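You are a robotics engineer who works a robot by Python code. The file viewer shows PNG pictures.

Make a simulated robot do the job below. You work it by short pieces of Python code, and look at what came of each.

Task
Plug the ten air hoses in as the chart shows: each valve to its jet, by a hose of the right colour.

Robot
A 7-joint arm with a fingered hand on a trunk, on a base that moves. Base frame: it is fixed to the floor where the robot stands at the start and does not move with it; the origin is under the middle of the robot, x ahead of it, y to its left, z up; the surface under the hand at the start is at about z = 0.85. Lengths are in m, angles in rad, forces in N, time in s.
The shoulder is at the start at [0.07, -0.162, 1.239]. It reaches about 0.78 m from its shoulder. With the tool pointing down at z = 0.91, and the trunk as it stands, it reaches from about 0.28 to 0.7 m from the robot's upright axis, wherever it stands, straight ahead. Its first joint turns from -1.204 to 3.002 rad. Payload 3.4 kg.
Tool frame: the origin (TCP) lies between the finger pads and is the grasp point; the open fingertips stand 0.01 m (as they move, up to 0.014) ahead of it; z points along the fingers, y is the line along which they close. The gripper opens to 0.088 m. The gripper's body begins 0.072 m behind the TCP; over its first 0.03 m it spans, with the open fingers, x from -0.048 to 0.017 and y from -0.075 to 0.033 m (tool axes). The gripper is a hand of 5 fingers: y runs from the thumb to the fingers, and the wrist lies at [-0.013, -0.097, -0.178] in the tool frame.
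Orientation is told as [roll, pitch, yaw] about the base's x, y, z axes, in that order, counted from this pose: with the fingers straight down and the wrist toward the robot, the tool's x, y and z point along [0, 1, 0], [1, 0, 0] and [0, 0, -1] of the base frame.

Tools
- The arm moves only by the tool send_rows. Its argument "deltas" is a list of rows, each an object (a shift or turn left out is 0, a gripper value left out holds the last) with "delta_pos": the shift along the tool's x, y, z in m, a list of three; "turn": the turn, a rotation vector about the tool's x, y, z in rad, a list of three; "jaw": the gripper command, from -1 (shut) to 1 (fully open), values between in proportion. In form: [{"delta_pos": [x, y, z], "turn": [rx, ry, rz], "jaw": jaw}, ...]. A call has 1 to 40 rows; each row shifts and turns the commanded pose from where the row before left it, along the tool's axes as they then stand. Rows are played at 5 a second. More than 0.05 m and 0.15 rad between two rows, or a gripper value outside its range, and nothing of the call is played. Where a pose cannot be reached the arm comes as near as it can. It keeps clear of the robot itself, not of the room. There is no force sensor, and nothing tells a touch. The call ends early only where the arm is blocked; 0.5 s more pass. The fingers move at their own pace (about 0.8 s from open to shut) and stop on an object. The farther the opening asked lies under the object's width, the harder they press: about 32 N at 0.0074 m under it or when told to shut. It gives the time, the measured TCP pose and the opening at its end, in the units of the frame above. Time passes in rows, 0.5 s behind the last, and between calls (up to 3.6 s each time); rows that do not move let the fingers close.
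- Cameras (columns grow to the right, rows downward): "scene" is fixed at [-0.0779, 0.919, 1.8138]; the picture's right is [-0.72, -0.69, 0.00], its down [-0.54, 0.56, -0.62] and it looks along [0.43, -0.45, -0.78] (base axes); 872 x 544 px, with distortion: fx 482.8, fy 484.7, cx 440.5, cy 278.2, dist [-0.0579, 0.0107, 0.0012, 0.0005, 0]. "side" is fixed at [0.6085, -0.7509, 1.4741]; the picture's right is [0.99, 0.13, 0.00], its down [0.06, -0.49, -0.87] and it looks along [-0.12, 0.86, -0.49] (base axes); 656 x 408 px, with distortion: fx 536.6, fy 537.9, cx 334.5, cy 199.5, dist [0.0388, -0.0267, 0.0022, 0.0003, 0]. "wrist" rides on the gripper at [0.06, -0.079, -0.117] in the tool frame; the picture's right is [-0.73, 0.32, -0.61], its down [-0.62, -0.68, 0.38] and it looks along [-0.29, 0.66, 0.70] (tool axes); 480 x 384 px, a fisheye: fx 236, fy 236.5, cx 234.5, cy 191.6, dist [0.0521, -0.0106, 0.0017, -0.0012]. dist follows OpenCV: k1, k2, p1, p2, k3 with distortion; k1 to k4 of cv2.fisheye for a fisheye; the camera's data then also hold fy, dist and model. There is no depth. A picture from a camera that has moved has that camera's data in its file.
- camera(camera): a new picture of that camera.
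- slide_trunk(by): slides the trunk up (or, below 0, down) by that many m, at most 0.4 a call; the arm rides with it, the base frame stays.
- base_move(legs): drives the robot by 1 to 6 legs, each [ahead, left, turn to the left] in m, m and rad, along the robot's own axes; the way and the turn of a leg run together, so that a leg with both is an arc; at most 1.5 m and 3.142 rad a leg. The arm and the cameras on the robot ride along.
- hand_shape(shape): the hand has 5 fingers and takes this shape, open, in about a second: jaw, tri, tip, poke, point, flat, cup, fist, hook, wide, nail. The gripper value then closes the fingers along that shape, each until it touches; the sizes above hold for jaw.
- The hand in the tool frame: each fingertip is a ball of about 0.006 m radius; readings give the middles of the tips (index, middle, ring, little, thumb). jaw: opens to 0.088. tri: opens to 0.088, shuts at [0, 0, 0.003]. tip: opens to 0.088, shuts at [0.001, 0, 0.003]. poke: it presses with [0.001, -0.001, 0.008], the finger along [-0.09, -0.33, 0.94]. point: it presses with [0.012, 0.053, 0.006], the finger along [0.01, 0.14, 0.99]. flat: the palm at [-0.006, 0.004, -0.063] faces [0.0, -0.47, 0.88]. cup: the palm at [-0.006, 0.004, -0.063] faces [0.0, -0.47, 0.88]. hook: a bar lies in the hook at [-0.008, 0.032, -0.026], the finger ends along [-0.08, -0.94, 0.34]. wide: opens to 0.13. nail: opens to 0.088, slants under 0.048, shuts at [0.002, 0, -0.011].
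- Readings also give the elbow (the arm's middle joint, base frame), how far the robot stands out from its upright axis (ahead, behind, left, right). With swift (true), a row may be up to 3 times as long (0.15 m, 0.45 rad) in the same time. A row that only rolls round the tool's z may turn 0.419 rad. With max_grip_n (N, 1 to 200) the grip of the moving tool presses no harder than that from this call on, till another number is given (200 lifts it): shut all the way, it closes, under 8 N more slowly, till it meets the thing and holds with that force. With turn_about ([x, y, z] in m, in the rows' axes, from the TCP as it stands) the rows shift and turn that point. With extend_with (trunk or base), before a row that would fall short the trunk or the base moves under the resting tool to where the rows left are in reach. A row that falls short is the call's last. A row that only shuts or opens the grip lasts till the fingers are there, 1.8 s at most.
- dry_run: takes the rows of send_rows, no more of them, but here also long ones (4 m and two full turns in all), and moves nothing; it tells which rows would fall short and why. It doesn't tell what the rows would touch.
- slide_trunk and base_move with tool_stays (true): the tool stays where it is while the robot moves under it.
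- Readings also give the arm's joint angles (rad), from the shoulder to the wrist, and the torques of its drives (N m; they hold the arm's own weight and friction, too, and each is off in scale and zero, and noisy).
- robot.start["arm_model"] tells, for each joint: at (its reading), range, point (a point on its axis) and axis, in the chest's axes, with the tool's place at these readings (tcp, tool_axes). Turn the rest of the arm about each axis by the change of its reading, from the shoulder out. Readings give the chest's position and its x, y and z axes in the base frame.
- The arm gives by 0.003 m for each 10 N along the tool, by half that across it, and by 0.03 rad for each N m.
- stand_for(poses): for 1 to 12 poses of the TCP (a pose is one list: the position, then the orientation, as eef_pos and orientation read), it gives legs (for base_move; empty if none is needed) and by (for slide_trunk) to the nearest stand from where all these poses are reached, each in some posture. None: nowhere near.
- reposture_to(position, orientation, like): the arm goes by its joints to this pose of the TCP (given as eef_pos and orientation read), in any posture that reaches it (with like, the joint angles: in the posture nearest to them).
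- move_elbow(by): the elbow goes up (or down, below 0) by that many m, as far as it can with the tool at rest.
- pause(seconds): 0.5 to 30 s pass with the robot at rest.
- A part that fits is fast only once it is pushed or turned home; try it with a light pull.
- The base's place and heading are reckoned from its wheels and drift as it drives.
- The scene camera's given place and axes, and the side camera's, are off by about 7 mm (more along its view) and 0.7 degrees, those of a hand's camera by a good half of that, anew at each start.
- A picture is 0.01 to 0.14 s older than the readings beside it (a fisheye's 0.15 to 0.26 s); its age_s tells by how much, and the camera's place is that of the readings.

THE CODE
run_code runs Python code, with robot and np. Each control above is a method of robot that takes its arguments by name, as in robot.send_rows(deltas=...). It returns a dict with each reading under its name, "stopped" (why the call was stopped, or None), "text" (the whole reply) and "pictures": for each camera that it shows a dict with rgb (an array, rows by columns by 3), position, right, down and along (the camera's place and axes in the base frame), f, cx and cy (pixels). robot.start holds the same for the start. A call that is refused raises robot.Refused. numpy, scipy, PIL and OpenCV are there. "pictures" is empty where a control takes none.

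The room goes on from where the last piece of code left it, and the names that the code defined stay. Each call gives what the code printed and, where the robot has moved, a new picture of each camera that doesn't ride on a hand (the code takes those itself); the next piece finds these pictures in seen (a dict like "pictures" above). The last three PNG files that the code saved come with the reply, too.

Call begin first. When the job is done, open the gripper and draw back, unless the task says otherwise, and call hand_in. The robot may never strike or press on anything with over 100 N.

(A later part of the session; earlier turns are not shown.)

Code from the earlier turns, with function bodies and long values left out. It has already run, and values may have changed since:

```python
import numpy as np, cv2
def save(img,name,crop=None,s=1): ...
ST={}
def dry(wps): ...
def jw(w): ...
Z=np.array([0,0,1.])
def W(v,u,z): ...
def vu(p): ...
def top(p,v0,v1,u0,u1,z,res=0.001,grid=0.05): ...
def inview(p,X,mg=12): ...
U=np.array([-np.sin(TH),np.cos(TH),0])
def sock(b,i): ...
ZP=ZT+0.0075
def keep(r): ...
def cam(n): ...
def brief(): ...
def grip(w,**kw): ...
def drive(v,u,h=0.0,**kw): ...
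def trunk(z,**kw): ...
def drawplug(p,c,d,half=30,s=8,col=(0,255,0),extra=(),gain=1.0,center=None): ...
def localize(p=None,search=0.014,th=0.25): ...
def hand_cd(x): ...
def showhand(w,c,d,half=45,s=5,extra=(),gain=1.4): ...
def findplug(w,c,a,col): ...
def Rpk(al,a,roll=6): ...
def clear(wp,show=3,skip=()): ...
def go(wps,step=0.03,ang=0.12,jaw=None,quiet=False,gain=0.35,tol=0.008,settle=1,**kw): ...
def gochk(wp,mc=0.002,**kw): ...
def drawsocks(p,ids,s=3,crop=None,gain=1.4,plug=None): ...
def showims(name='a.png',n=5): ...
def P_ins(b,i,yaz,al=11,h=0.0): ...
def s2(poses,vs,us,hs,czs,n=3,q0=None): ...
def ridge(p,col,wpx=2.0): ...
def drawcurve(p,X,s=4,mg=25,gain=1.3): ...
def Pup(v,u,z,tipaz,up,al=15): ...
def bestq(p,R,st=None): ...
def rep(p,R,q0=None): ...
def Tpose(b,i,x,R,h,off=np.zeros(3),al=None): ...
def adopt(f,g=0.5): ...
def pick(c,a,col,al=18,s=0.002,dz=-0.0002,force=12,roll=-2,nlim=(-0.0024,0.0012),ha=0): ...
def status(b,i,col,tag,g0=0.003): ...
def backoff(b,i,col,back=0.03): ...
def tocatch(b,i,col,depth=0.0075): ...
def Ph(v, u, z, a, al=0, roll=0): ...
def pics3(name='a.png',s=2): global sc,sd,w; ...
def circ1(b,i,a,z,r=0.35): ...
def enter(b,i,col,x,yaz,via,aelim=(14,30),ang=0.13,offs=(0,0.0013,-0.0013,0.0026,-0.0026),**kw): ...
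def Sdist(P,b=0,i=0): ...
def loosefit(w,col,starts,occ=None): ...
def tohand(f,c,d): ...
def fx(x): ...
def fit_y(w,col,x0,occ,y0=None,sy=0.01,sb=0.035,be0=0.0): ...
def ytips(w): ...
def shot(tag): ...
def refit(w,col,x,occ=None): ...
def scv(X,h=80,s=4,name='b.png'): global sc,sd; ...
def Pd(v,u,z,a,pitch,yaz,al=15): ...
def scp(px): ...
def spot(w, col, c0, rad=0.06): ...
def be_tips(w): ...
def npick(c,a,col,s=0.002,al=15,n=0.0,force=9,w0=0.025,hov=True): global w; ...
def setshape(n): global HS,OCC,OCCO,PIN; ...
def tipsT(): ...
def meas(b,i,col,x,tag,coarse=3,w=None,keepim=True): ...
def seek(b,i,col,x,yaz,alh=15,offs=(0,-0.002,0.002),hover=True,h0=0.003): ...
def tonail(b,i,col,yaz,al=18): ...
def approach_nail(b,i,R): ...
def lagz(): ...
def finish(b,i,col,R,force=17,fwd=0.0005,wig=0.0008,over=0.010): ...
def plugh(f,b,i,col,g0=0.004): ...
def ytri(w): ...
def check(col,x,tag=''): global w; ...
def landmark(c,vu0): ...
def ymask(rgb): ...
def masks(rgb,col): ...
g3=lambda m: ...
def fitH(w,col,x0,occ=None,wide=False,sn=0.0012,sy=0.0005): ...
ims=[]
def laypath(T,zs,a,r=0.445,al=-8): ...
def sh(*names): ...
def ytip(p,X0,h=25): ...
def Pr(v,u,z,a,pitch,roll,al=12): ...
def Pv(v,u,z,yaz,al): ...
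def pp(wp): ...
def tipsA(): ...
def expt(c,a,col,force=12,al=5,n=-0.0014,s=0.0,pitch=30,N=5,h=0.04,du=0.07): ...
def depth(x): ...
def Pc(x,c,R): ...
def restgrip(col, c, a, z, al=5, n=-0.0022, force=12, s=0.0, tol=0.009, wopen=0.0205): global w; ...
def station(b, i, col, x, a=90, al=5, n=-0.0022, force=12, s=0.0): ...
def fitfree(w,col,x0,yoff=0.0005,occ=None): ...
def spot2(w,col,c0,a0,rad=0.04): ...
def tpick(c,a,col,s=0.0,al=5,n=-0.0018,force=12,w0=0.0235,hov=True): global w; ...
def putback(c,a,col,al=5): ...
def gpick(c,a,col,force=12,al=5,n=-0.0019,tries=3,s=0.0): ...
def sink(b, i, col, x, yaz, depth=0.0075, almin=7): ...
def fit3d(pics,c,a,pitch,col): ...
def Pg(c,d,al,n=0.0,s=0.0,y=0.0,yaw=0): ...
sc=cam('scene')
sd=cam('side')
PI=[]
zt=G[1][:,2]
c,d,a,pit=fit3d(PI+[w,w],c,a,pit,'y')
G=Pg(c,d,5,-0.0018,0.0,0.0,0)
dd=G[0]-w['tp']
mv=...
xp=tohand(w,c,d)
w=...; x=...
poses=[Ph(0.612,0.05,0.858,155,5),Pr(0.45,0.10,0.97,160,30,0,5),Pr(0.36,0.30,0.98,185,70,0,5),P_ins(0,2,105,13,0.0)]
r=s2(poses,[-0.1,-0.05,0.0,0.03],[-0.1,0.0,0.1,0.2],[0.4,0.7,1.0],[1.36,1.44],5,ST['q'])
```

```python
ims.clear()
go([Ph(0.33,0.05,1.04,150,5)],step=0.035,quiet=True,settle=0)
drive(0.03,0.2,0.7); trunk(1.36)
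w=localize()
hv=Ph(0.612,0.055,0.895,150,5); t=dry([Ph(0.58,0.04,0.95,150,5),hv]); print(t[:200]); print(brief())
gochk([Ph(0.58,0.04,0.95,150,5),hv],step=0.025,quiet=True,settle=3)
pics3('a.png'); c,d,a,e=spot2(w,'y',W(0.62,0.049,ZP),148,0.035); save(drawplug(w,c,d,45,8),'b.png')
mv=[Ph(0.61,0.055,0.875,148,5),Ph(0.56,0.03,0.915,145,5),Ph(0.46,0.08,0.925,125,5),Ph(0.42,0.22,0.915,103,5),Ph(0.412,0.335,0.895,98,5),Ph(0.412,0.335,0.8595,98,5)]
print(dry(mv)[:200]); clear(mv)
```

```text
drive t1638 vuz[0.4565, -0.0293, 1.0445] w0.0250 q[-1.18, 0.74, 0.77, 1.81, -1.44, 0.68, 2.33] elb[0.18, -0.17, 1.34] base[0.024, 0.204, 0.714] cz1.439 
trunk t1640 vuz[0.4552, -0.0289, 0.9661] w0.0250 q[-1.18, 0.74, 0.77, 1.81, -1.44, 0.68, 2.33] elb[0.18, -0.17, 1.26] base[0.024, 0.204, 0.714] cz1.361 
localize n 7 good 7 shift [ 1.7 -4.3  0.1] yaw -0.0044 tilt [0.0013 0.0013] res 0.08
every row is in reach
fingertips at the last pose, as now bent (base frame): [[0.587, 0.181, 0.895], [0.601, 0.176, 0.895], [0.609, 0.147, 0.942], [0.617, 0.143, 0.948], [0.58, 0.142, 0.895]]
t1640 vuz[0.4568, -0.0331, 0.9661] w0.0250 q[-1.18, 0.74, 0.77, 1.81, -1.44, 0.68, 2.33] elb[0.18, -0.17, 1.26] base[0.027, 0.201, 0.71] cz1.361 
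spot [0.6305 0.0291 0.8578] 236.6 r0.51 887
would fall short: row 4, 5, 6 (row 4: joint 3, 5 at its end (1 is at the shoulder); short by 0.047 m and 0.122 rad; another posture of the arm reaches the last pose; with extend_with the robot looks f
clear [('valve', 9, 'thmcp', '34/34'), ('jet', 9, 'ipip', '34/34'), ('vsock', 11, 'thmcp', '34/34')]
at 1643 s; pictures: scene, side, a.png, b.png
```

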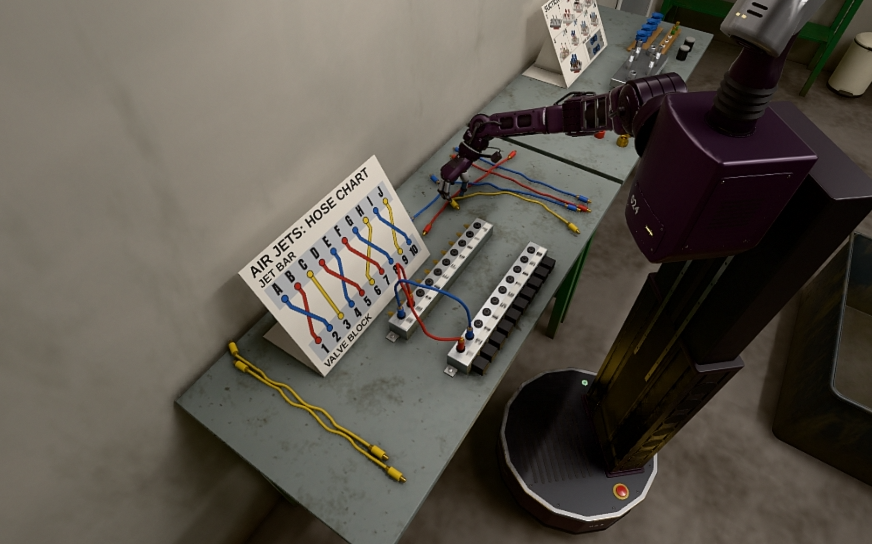

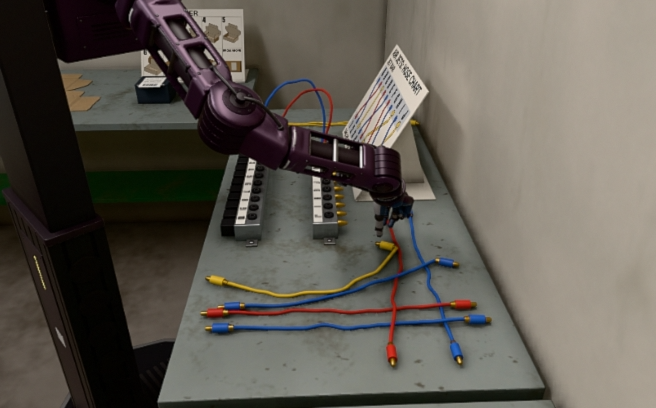

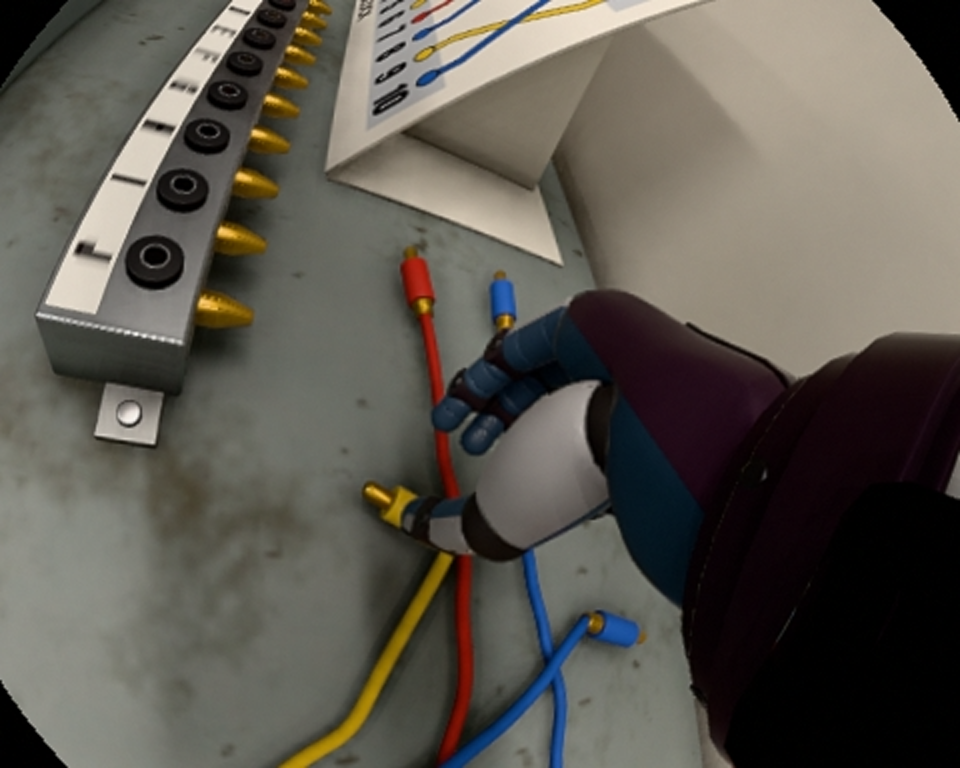

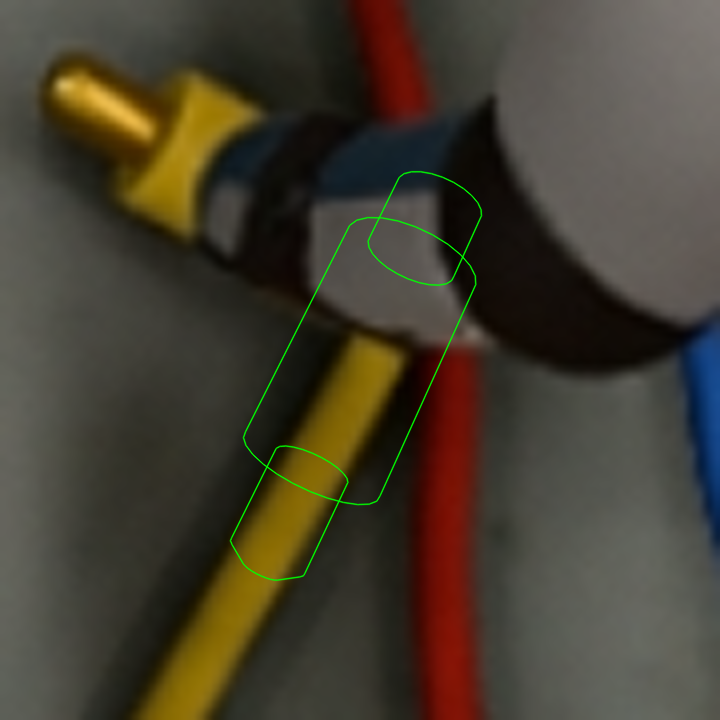

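```python
print(brief()); sh('repost','bestq')
go([Ph(0.58,0.04,0.96,150,5)],step=0.025,quiet=True,settle=0)
rep(*Ph(0.58,0.04,0.96,150,5),q0=np.array([0.1,1.2,-0.6,1.1,-0.9,0.9,1.7])); print(brief())
gochk([Ph(0.632,0.034,0.892,150,5)],step=0.025,quiet=True,settle=3)
pics3('a.png'); c,d,a,e=spot2(w,'y',W(0.62,0.049,ZP),148,0.03); save(drawplug(w,c,d,45,8),'b.png')
print(dry(mv)[:200]); print(brief())
```

```text
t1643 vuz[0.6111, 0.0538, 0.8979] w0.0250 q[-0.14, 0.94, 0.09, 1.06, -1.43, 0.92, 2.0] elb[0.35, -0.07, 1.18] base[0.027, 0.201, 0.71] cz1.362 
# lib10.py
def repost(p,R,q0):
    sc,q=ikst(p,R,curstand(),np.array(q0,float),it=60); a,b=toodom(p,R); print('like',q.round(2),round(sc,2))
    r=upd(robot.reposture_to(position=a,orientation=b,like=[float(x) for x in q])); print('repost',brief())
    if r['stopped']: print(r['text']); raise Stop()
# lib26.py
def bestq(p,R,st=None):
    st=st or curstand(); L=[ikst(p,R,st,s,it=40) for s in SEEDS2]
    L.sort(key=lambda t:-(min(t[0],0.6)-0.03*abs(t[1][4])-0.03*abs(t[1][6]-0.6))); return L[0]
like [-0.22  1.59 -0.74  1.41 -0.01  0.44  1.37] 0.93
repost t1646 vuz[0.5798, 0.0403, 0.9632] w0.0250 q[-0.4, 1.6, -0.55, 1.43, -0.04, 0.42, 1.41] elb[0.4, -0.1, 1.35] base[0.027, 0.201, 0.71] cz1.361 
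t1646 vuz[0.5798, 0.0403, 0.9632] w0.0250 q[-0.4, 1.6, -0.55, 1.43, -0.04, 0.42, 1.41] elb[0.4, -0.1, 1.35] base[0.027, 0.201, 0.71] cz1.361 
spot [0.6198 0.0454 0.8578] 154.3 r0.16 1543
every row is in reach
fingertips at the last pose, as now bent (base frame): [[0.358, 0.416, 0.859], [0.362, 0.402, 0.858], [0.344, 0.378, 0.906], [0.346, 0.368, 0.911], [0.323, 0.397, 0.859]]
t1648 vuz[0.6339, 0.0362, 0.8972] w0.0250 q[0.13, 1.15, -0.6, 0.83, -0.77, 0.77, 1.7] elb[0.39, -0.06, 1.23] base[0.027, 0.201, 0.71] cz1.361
at 1648 s; pictures: scene, side, a.png, b.png
```

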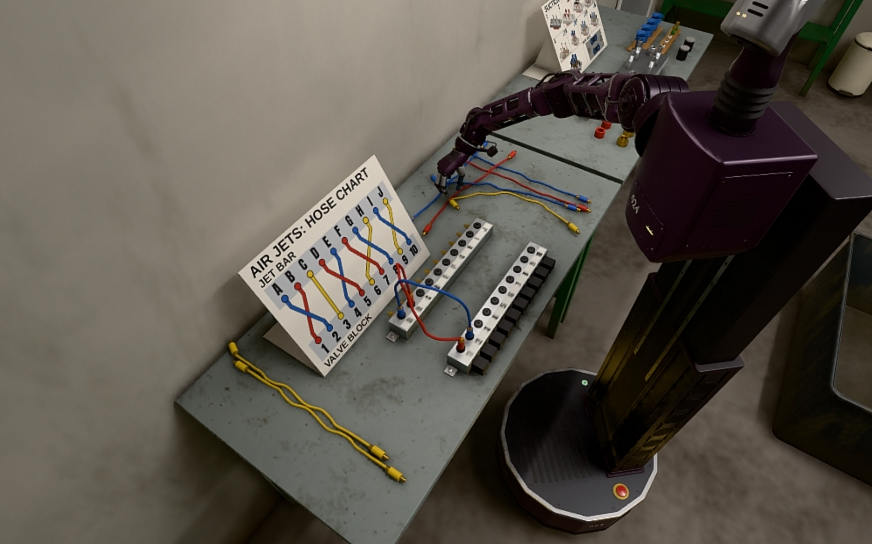

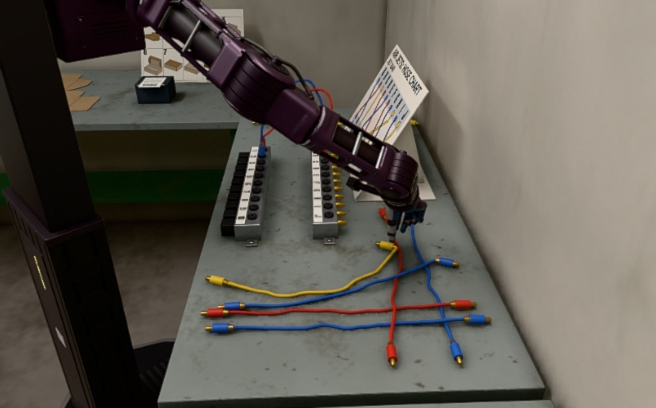

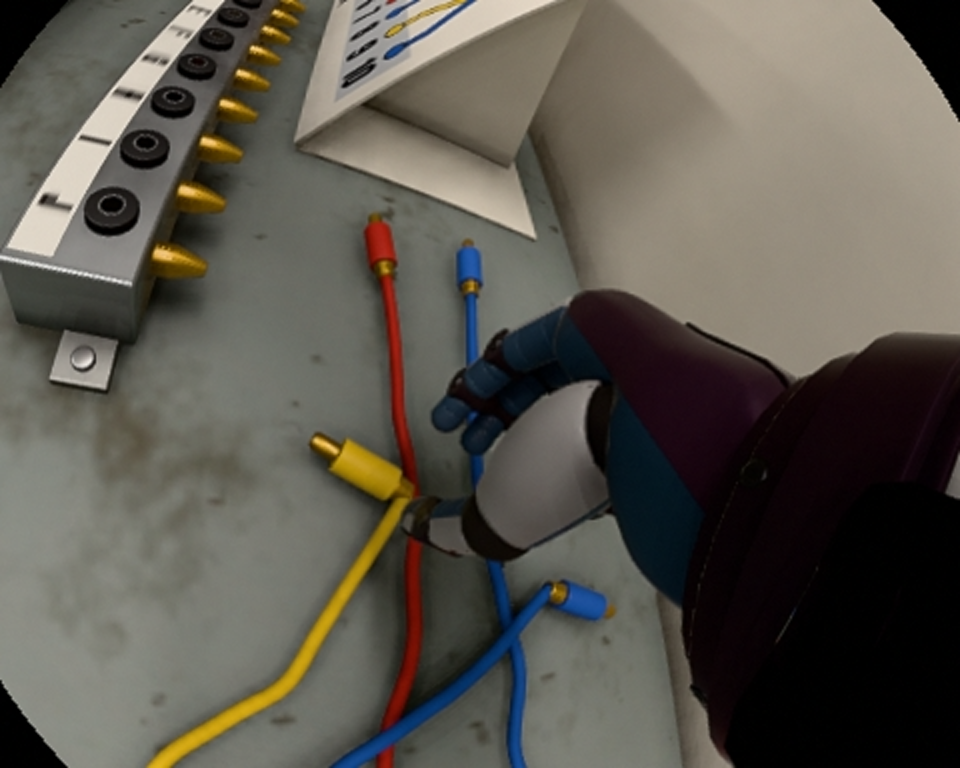

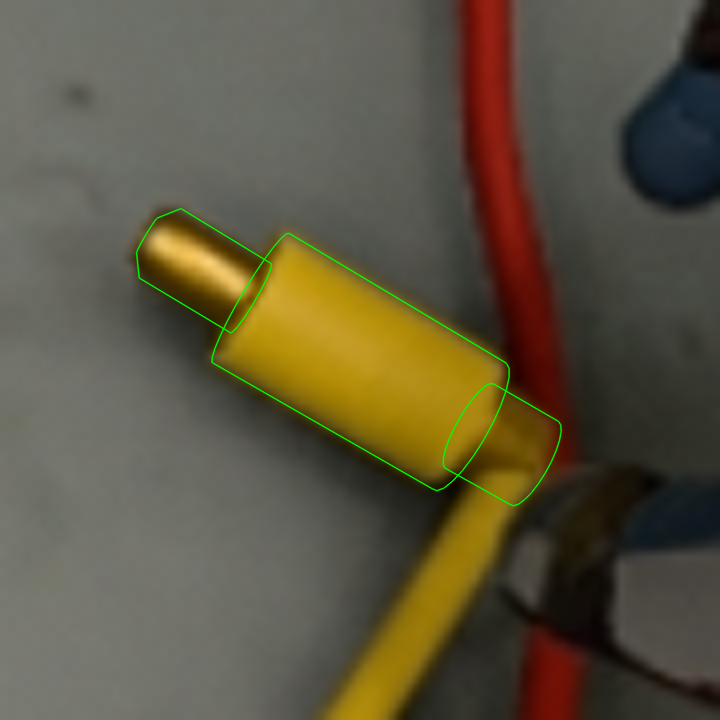

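```python
ims.clear()
try:
    x=tpick(c,a,'y',s=-0.003,n=-0.0018,w0=0.022); print(depth(x))
    assert ST['he']<0.2 and x[1]<-0.0005
    go(mv[1:3],step=0.025,quiet=True,settle=1); x=check('y',x,'mid')
    go(mv[3:5],step=0.025,quiet=True,settle=2); x=check('y',x,'channel'); print(depth(x))
finally:
    pics3('a.png'); showims('b.png'); print(brief())
```

```text
plug [0.6207 0.046  0.8578] 155.1 res 0.116 moved [0.8 0.7 0. ]
   down [-2.9 -1.9  0.3] [ 5.  -0.7] r0.12
   shut [-3.4 -1.8 -0.9] [ 5.  -1.6] r0.13 tips y -0.9 0.0109
   lifted [-4.  -1.3 -0.8] [ 8.5 -1.3] r0.14 ty -1.0 w 0.0104
[-0.2  2.3  0.7]
   mid [-4.3 -1.2 -0.8] [11.7 -1. ] r0.15 ty -1.0 w 0.0101
   channel [-4.5 -0.4 -1.2] [12.4 -1.1] r0.13 ty -1.0 w 0.0101
[-1.5  2.  -0.1]
t1661 vuz[0.41, 0.3367, 0.897] w0.0101 q[-0.14, 0.29, -0.43, 1.98, -0.33, -1.34, 1.11] elb[0.22, 0.05, 1.06] base[0.027, 0.201, 0.71] cz1.362
at 1662 s; pictures: scene, side, a.png, b.png
```

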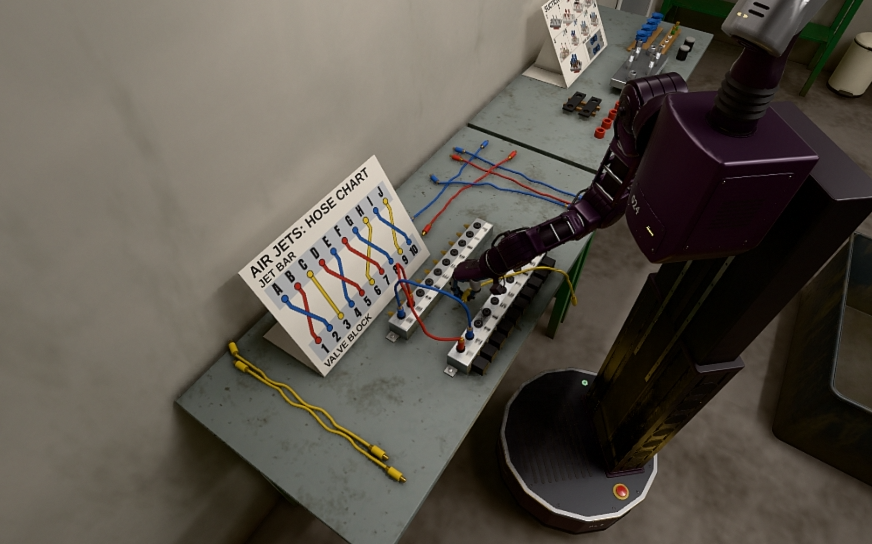

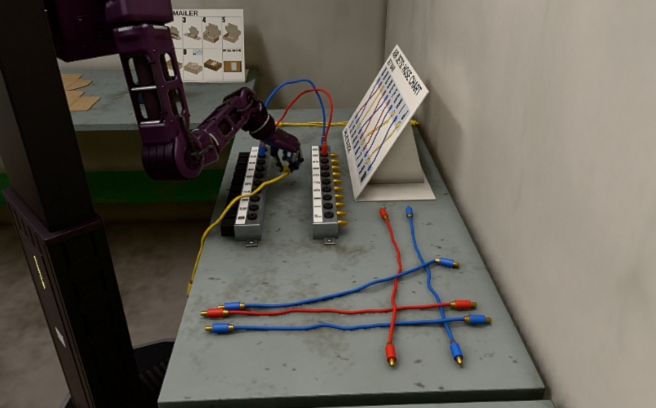

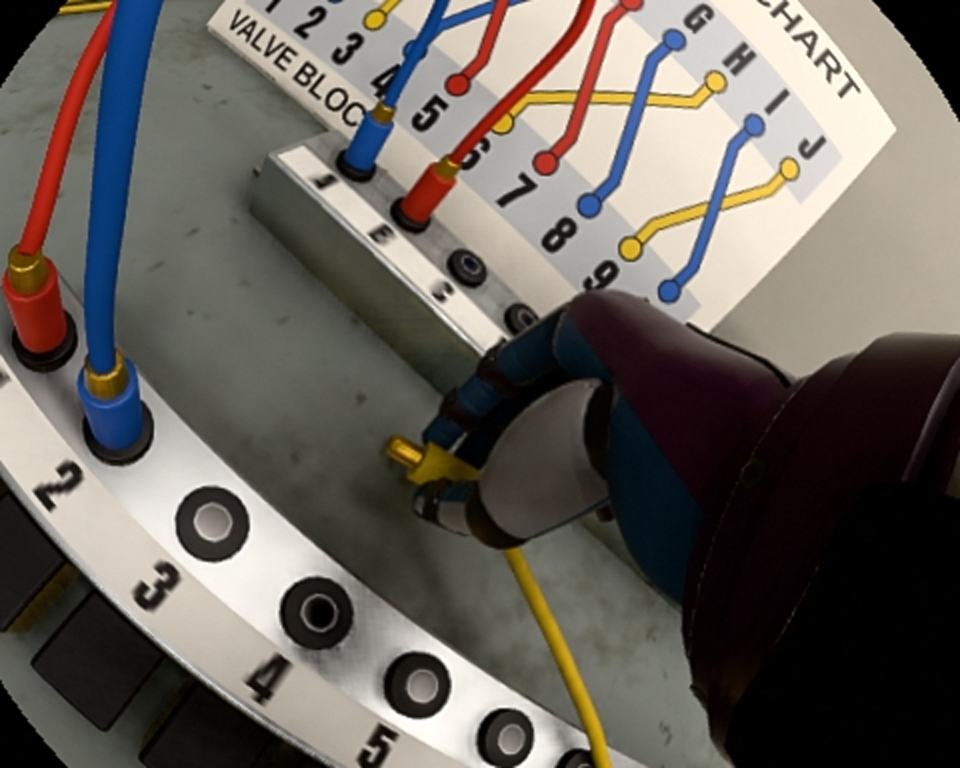

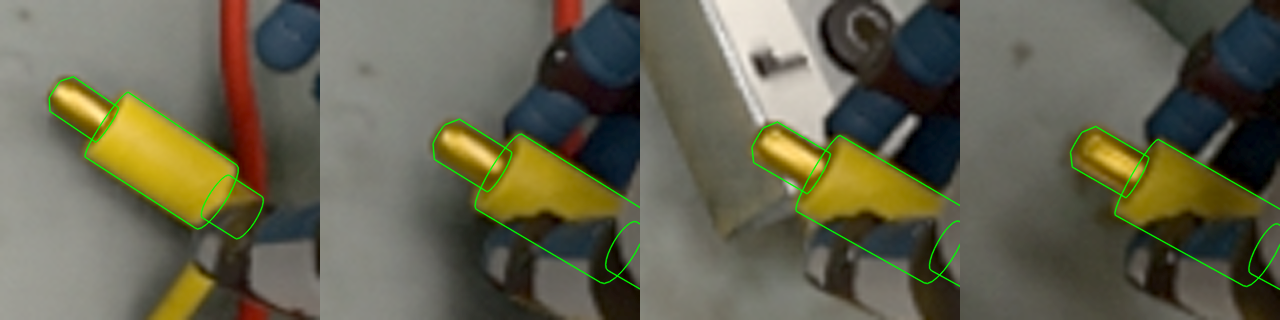

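```python
ims.clear()
R=Rpk(8,92,0); cT=W(0.414,0.335,ZP)
go([Pc(x,cT+0.012*Z,R),Pc(x,cT+0.0003*Z,R)],step=0.009,quiet=True,gain=0,settle=1)
keep(robot.send_rows(deltas=[{'jaw':jw(v_)} for v_ in (0.013,0.016,0.019,0.022)]+[{},{},{}],max_grip_n=12))
w=cam('wrist'); c,d,a,e=findplug(w,cT,92,'y'); print(vu(c).round(4),a,e); ims.append(drawplug(w,c,d,40,8))
pics3('a.png'); showims('b.png'); print(brief())
```

```text
[0.4171 0.3341 0.8578] 105.47904207678451 0.10562772350436415
t1665 vuz[0.4142, 0.339, 0.8598] w0.0221 q[-0.16, 0.2, -0.37, 1.82, -0.4, -1.2, 1.21] elb[0.2, 0.07, 1.06] base[0.027, 0.201, 0.71] cz1.362
at 1665 s; pictures: scene, side, a.png, b.png
```

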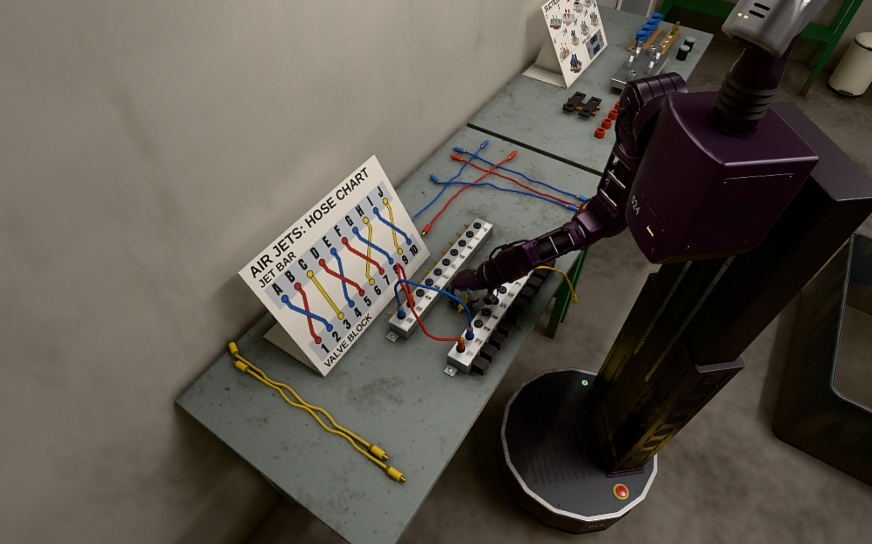

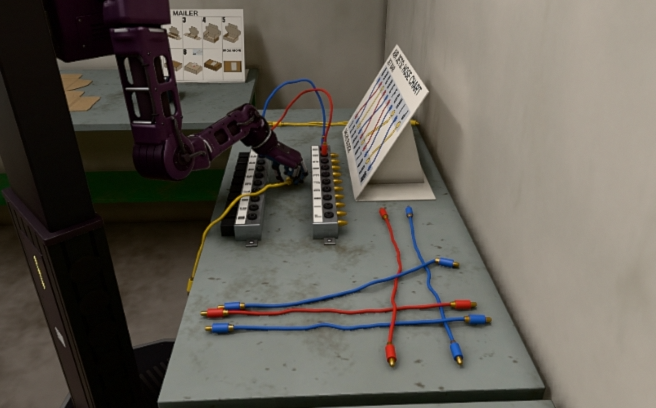

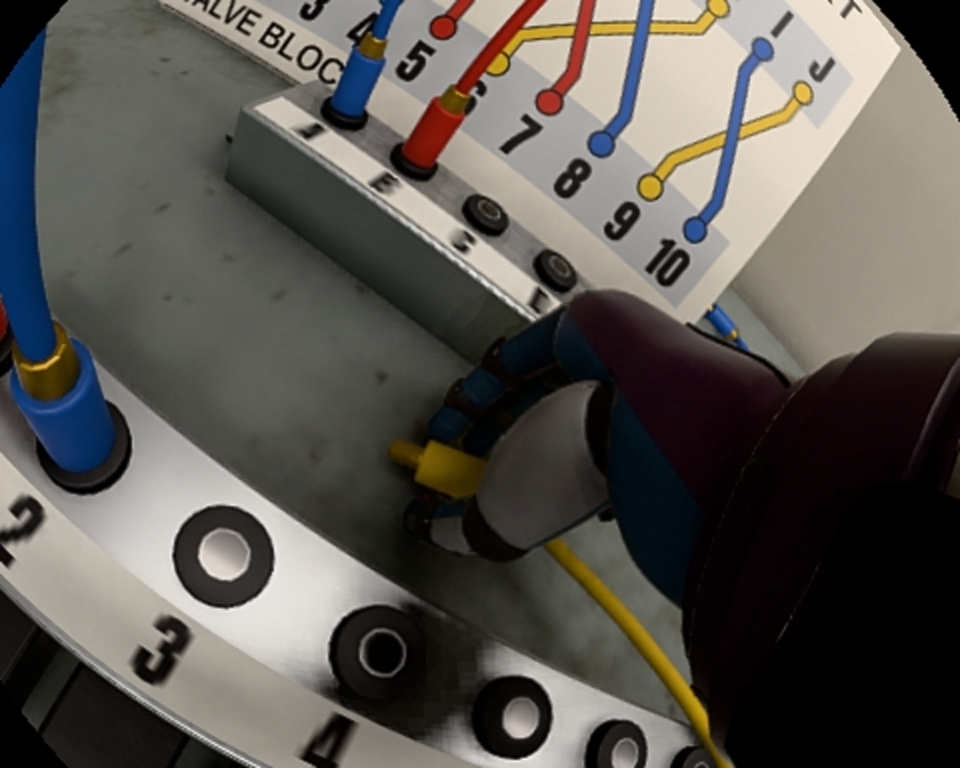

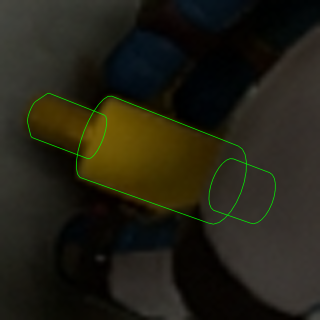

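```python
ims.clear()
grip(0.027); go([Ph(0.415,0.325,0.885,100,5),Ph(0.41,0.31,0.935,102,5)],step=0.015,quiet=True,settle=0)
drive(-0.13,0.18,0.94,tool_stays=True); trunk(1.44,tool_stays=True)
w=localize()
gochk([Ph(0.417,0.32,0.888,104,5)],step=0.02,quiet=True,settle=3); w=localize()
c,d,a,e=spot2(w,'y',W(0.417,0.334,ZP),105,0.03)
path=[Pr(0.405,0.338,0.925,100,0,15,5),Pr(0.385,0.33,0.965,104,15,45,5),Pr(0.365,0.33,0.98,115,42,62,5),Pr(0.35,0.345,0.975,135,65,55,5),Pv(0.345,0.375,0.955,105,14)]
pp(path); print(dry([Ph(0.417,0.334,0.86,105,5)]+path+[P_ins(0,2,105,8,0)])[:200]); clear(path); pics3('a.png')
```

```text
drive t1672 vuz[0.4127, 0.315, 0.9369] w0.0274 q[-0.08, 0.5, 0.09, 1.83, 0.12, -1.24, 0.83] elb[0.17, 0.06, 1.09] base[-0.129, 0.177, 0.938] cz1.362 
trunk t1674 vuz[0.4121, 0.3142, 0.9363] w0.0274 q[-0.07, 0.43, 0.04, 1.55, 0.03, -0.96, 0.85] elb[0.15, 0.07, 1.16] base[-0.129, 0.177, 0.938] cz1.440 
localize n 6 good 6 shift [-1.9  1.8 -0.4] yaw 0.0004 tilt [ 0.0007 -0.0017] res 0.07
localize n 5 good 5 shift [ 0.3  0.5 -0.2] yaw -0.0008 tilt [ 0.0002 -0.0011] res 0.11
spot [0.415  0.3354 0.8578] 104.1 r0.12 1409
[0.405 0.338 0.925] xaz 101 x.z 0.08 yaz 10 y.z 0.26 cam [0.273 0.363 1.038]
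[0.385 0.33  0.965] xaz 108 x.z -0.20 yaz 29 y.z 0.68 cam [0.212 0.344 0.986]
[0.365 0.33  0.98 ] xaz 121 x.z -0.64 yaz 77 y.z 0.66 cam [0.202 0.282 0.937]
[0.35  0.345 0.975] xaz 144 x.z -0.88 yaz 97 y.z 0.35 cam [0.213 0.244 0.934]
[0.345 0.375 0.955] xaz -165 x.z -0.97 yaz 105 y.z 0.00 cam [0.227 0.248 0.93 ]
every row is in reach
fingertips at the last pose, as now bent (base frame): [[0.259, 0.456, 0.904], [0.26, 0.456, 0.918], [0.227, 0.413, 0.939], [0.224, 0.41, 0.948], [0.275, 0.419, 0.912]]
clear [('plug0_1', 19, 'idip', '22/22'), ('vsock', 32, 'thip', '0/22'), ('valve', 34, 'thip', '0/22')]
at 1676 s; pictures: scene, side, a.png
```

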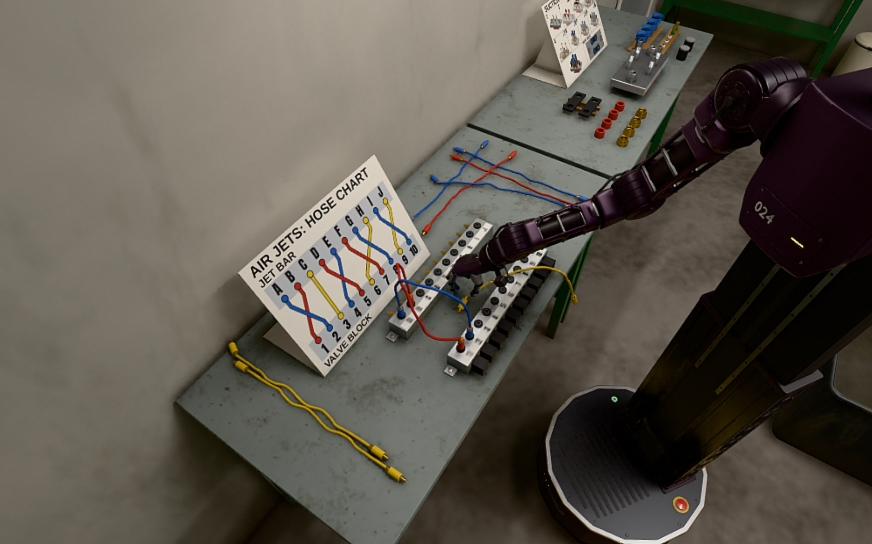

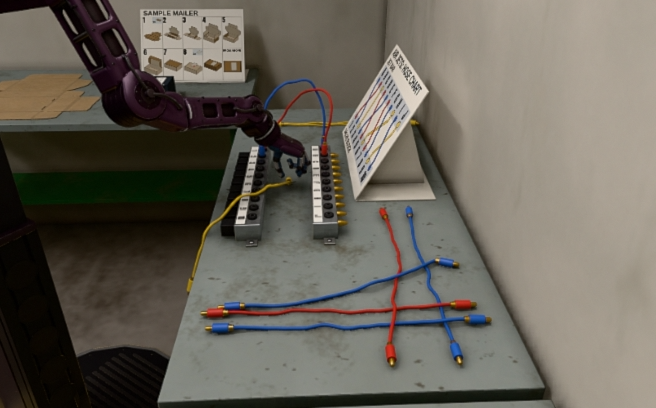

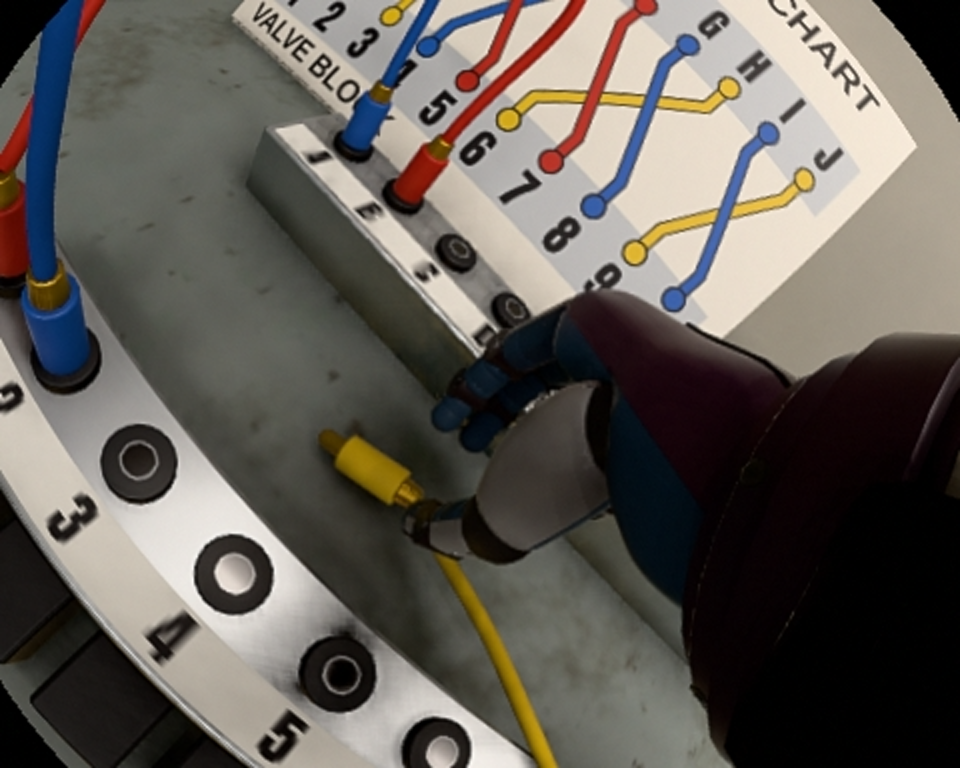

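```python
ims.clear(); ok=False
try:
    x=gpick(c,a,'y',n=-0.0021)
    go(path,step=0.025,ang=0.13,quiet=True,settle=2); x=check('y',x,'over'); print(depth(x))
    if ST['he']<0.22 and x[3]>np.radians(-4):
        ok,x=seek(0,2,'y',x,105,alh=13); print(ok)
        if ok: tz,x=sink(0,2,'y',x,105,almin=8)
finally:
    pics3('a.png'); showims('b.png'); print(brief())
```

```text
plug [0.4155 0.336  0.8578] 104.1 res 0.133 moved [ 0.5  0.6 -0. ]
   down [ 1.1 -1.5  0. ] [ 4.7 -3.9] r0.11
   down [ 1.1 -1.9  0.5] [ 4.6 -0.6] r0.12
   shut [-0.6 -2.2 12.3] [  4.8 -15.7] r0.19 tips y 1.1 0.0069
   lifted [ -0.5 -14.6   5.5] [10.5 -8.9] r0.40 ty 0.8 w 0.0043
   depth [10.8 14.3 12.1] [[7.5, 5.4, 1.1], [-8.0, 4.4, 1.8], [0.8, -3.2, 1.2]]
spot [0.4226 0.3206 0.8578] 63.8 r0.16 1538
   down [-1.5 -0.1  0.6] [ 4.9 -4.9] r0.10
   down [ 0.1 -1.3  0.9] [ 4.9 -0.4] r0.10
   down [ 0.2 -1.1  1. ] [ 5.  -0.6] r0.11
   down [-0.1 -0.9  0.6] [ 5.  -0.4] r0.10
   shut [-0.4 -3.1  1.9] [ 4.9 -7.9] r0.10 tips y -1.2 0.0113
   lifted [-27.9  -1.7  -0.3] [-25.4  -5.9] r0.35 ty 1.5 w 0.0029
   depth [ 3.8 -2.2 -1.5] [[6.6, 4.9, 2.7], [-7.0, 4.5, 2.6], [1.0, -1.7, -0.5]]
spot [0.4167 0.2741 0.8578] 336.0 r0.57 5
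flip [0.4245 0.2679 0.8578] 149.8 r0.03
   down [-17.9  -1.1 -12.6] [ 4.8 39.6] r0.37
   down [-25.1  -1.5  -2.1] [  5. -18.] r0.43
   down [-50.7  -1.6 -11.8] [  2.8 -76.1] r0.21
t1720 vuz[0.4358, 0.2362, 0.8582] w0.0214 q[0.57, 0.72, -2.12, 0.3, 0.86, 0.74, 0.93] elb[0.26, 0.13, 1.22] base[-0.13, 0.179, 0.936] cz1.442 stopped in row 8: the arm was blocked; the commanded pose is now the measured one err [-23.7  -7.6   0.7] 0.718
out of reach, approached as far as the arm can: row 7 (row 7: the arm is stretched; short by 0.003 m and 0.105 rad)
stopped in row 8: the arm was blocked; the commanded pose is now the measured one
t1720 vuz[0.4358, 0.2362, 0.8582] w0.0214 q[0.57, 0.72, -2.12, 0.3, 0.86, 0.74, 0.93] elb[0.26, 0.13, 1.22] base[-0.13, 0.179, 0.936] cz1.442 stopped in row 8: the arm was blocked; the commanded pose is now the measured one
Traceback (most recent call last):
  File "code259", line 3, in <module>
    x=gpick(c,a,'y',n=-0.0021)
Stop
at 1722 s; pictures: scene, side, a.png, b.png
```

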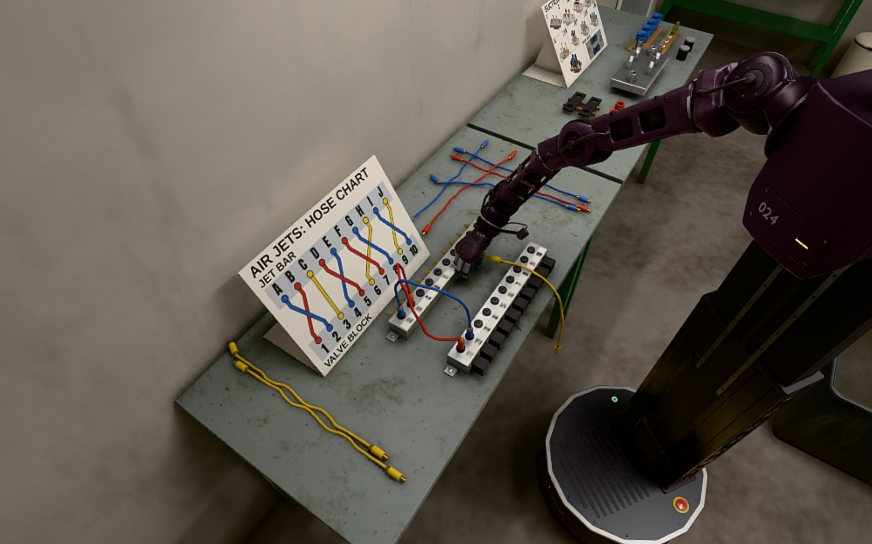

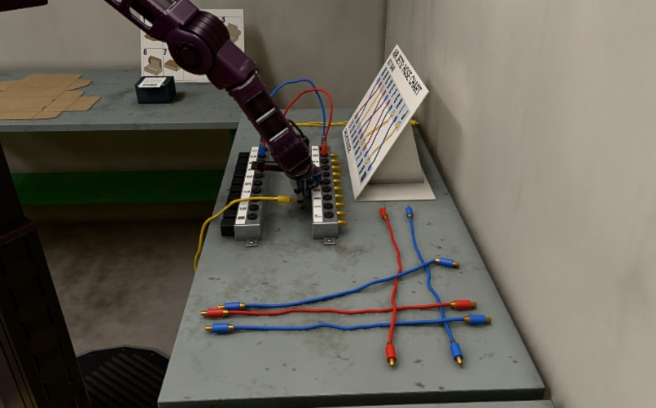

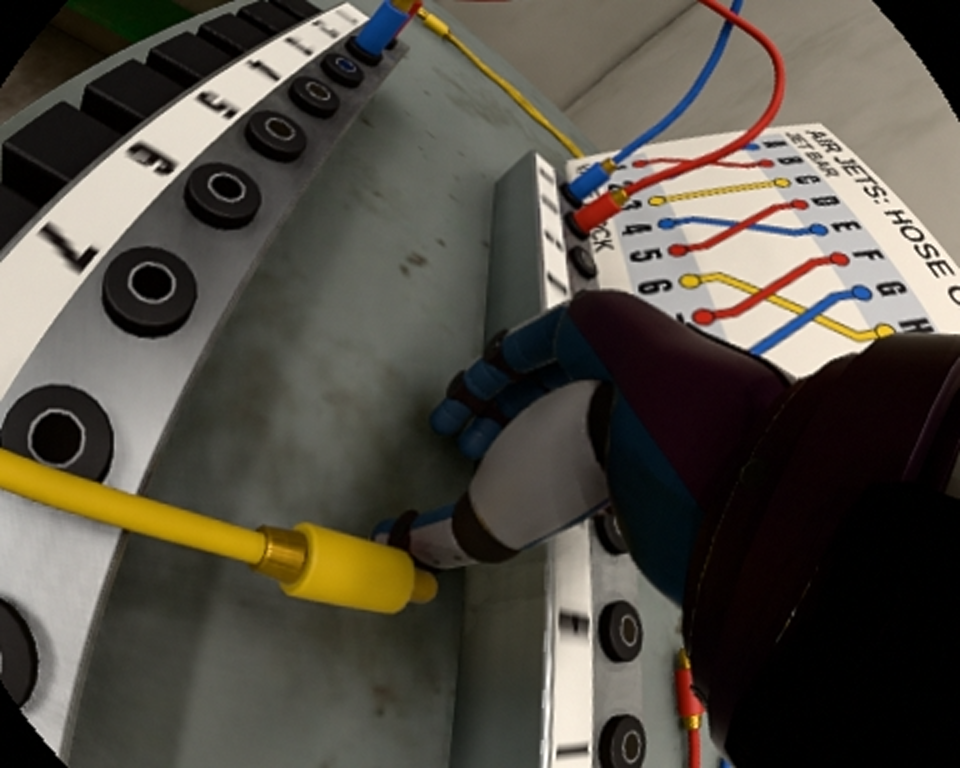

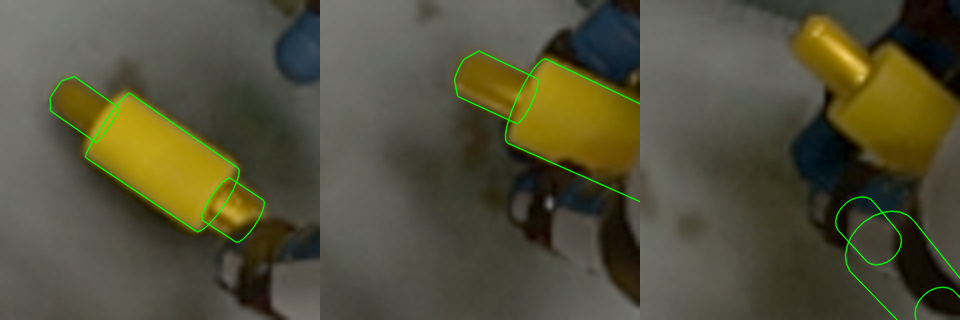

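```python
print(tipsA(),ST['r']['joint torques'])
go([(ST['p']+0.012*Z+0.006*U,ST['R']),(ST['p']+0.075*Z+0.015*U,ST['R'])],step=0.012,quiet=True,settle=3)
pics3('a.png'); w2=localize(w); save(drawsocks(w2,[(b,i) for b in (0,1) for i in range(10) if inview(w2,sock(b,i))],2,(0,0,480,384)),'b.png'); print(brief(),tipsA())
```

```text
[[  7.2  13.7   2.6]
 [ -6.8  16.1   3.5]
 [-21.   -9.3 -49.7]
 [-29.8  -5.5 -51.6]
 [  1.1  -7.4  -0.4]] [12.31, 10.86, 2.79, -9.16, 1.87, -4.54, -0.33]
localize n 8 good 8 shift [ 0.5 -1.4 -0.2] yaw -0.0009 tilt [ 0.0012 -0.0013] res 0.13
t1725 vuz[0.4411, 0.2511, 0.9298] w0.0232 q[0.79, 1.15, -1.9, 1.14, 0.79, 0.34, 0.6] elb[0.32, 0.06, 1.33] base[-0.13, 0.178, 0.937] cz1.442  [[  5.9  18.    3.2]
 [ -7.3  18.3   3.1]
 [-21.8  -6.  -45.6]
 [-29.8  -5.5 -51.6]
 [  0.7 -18.5   3.4]]
at 1725 s; pictures: scene, side, a.png, b.png
```

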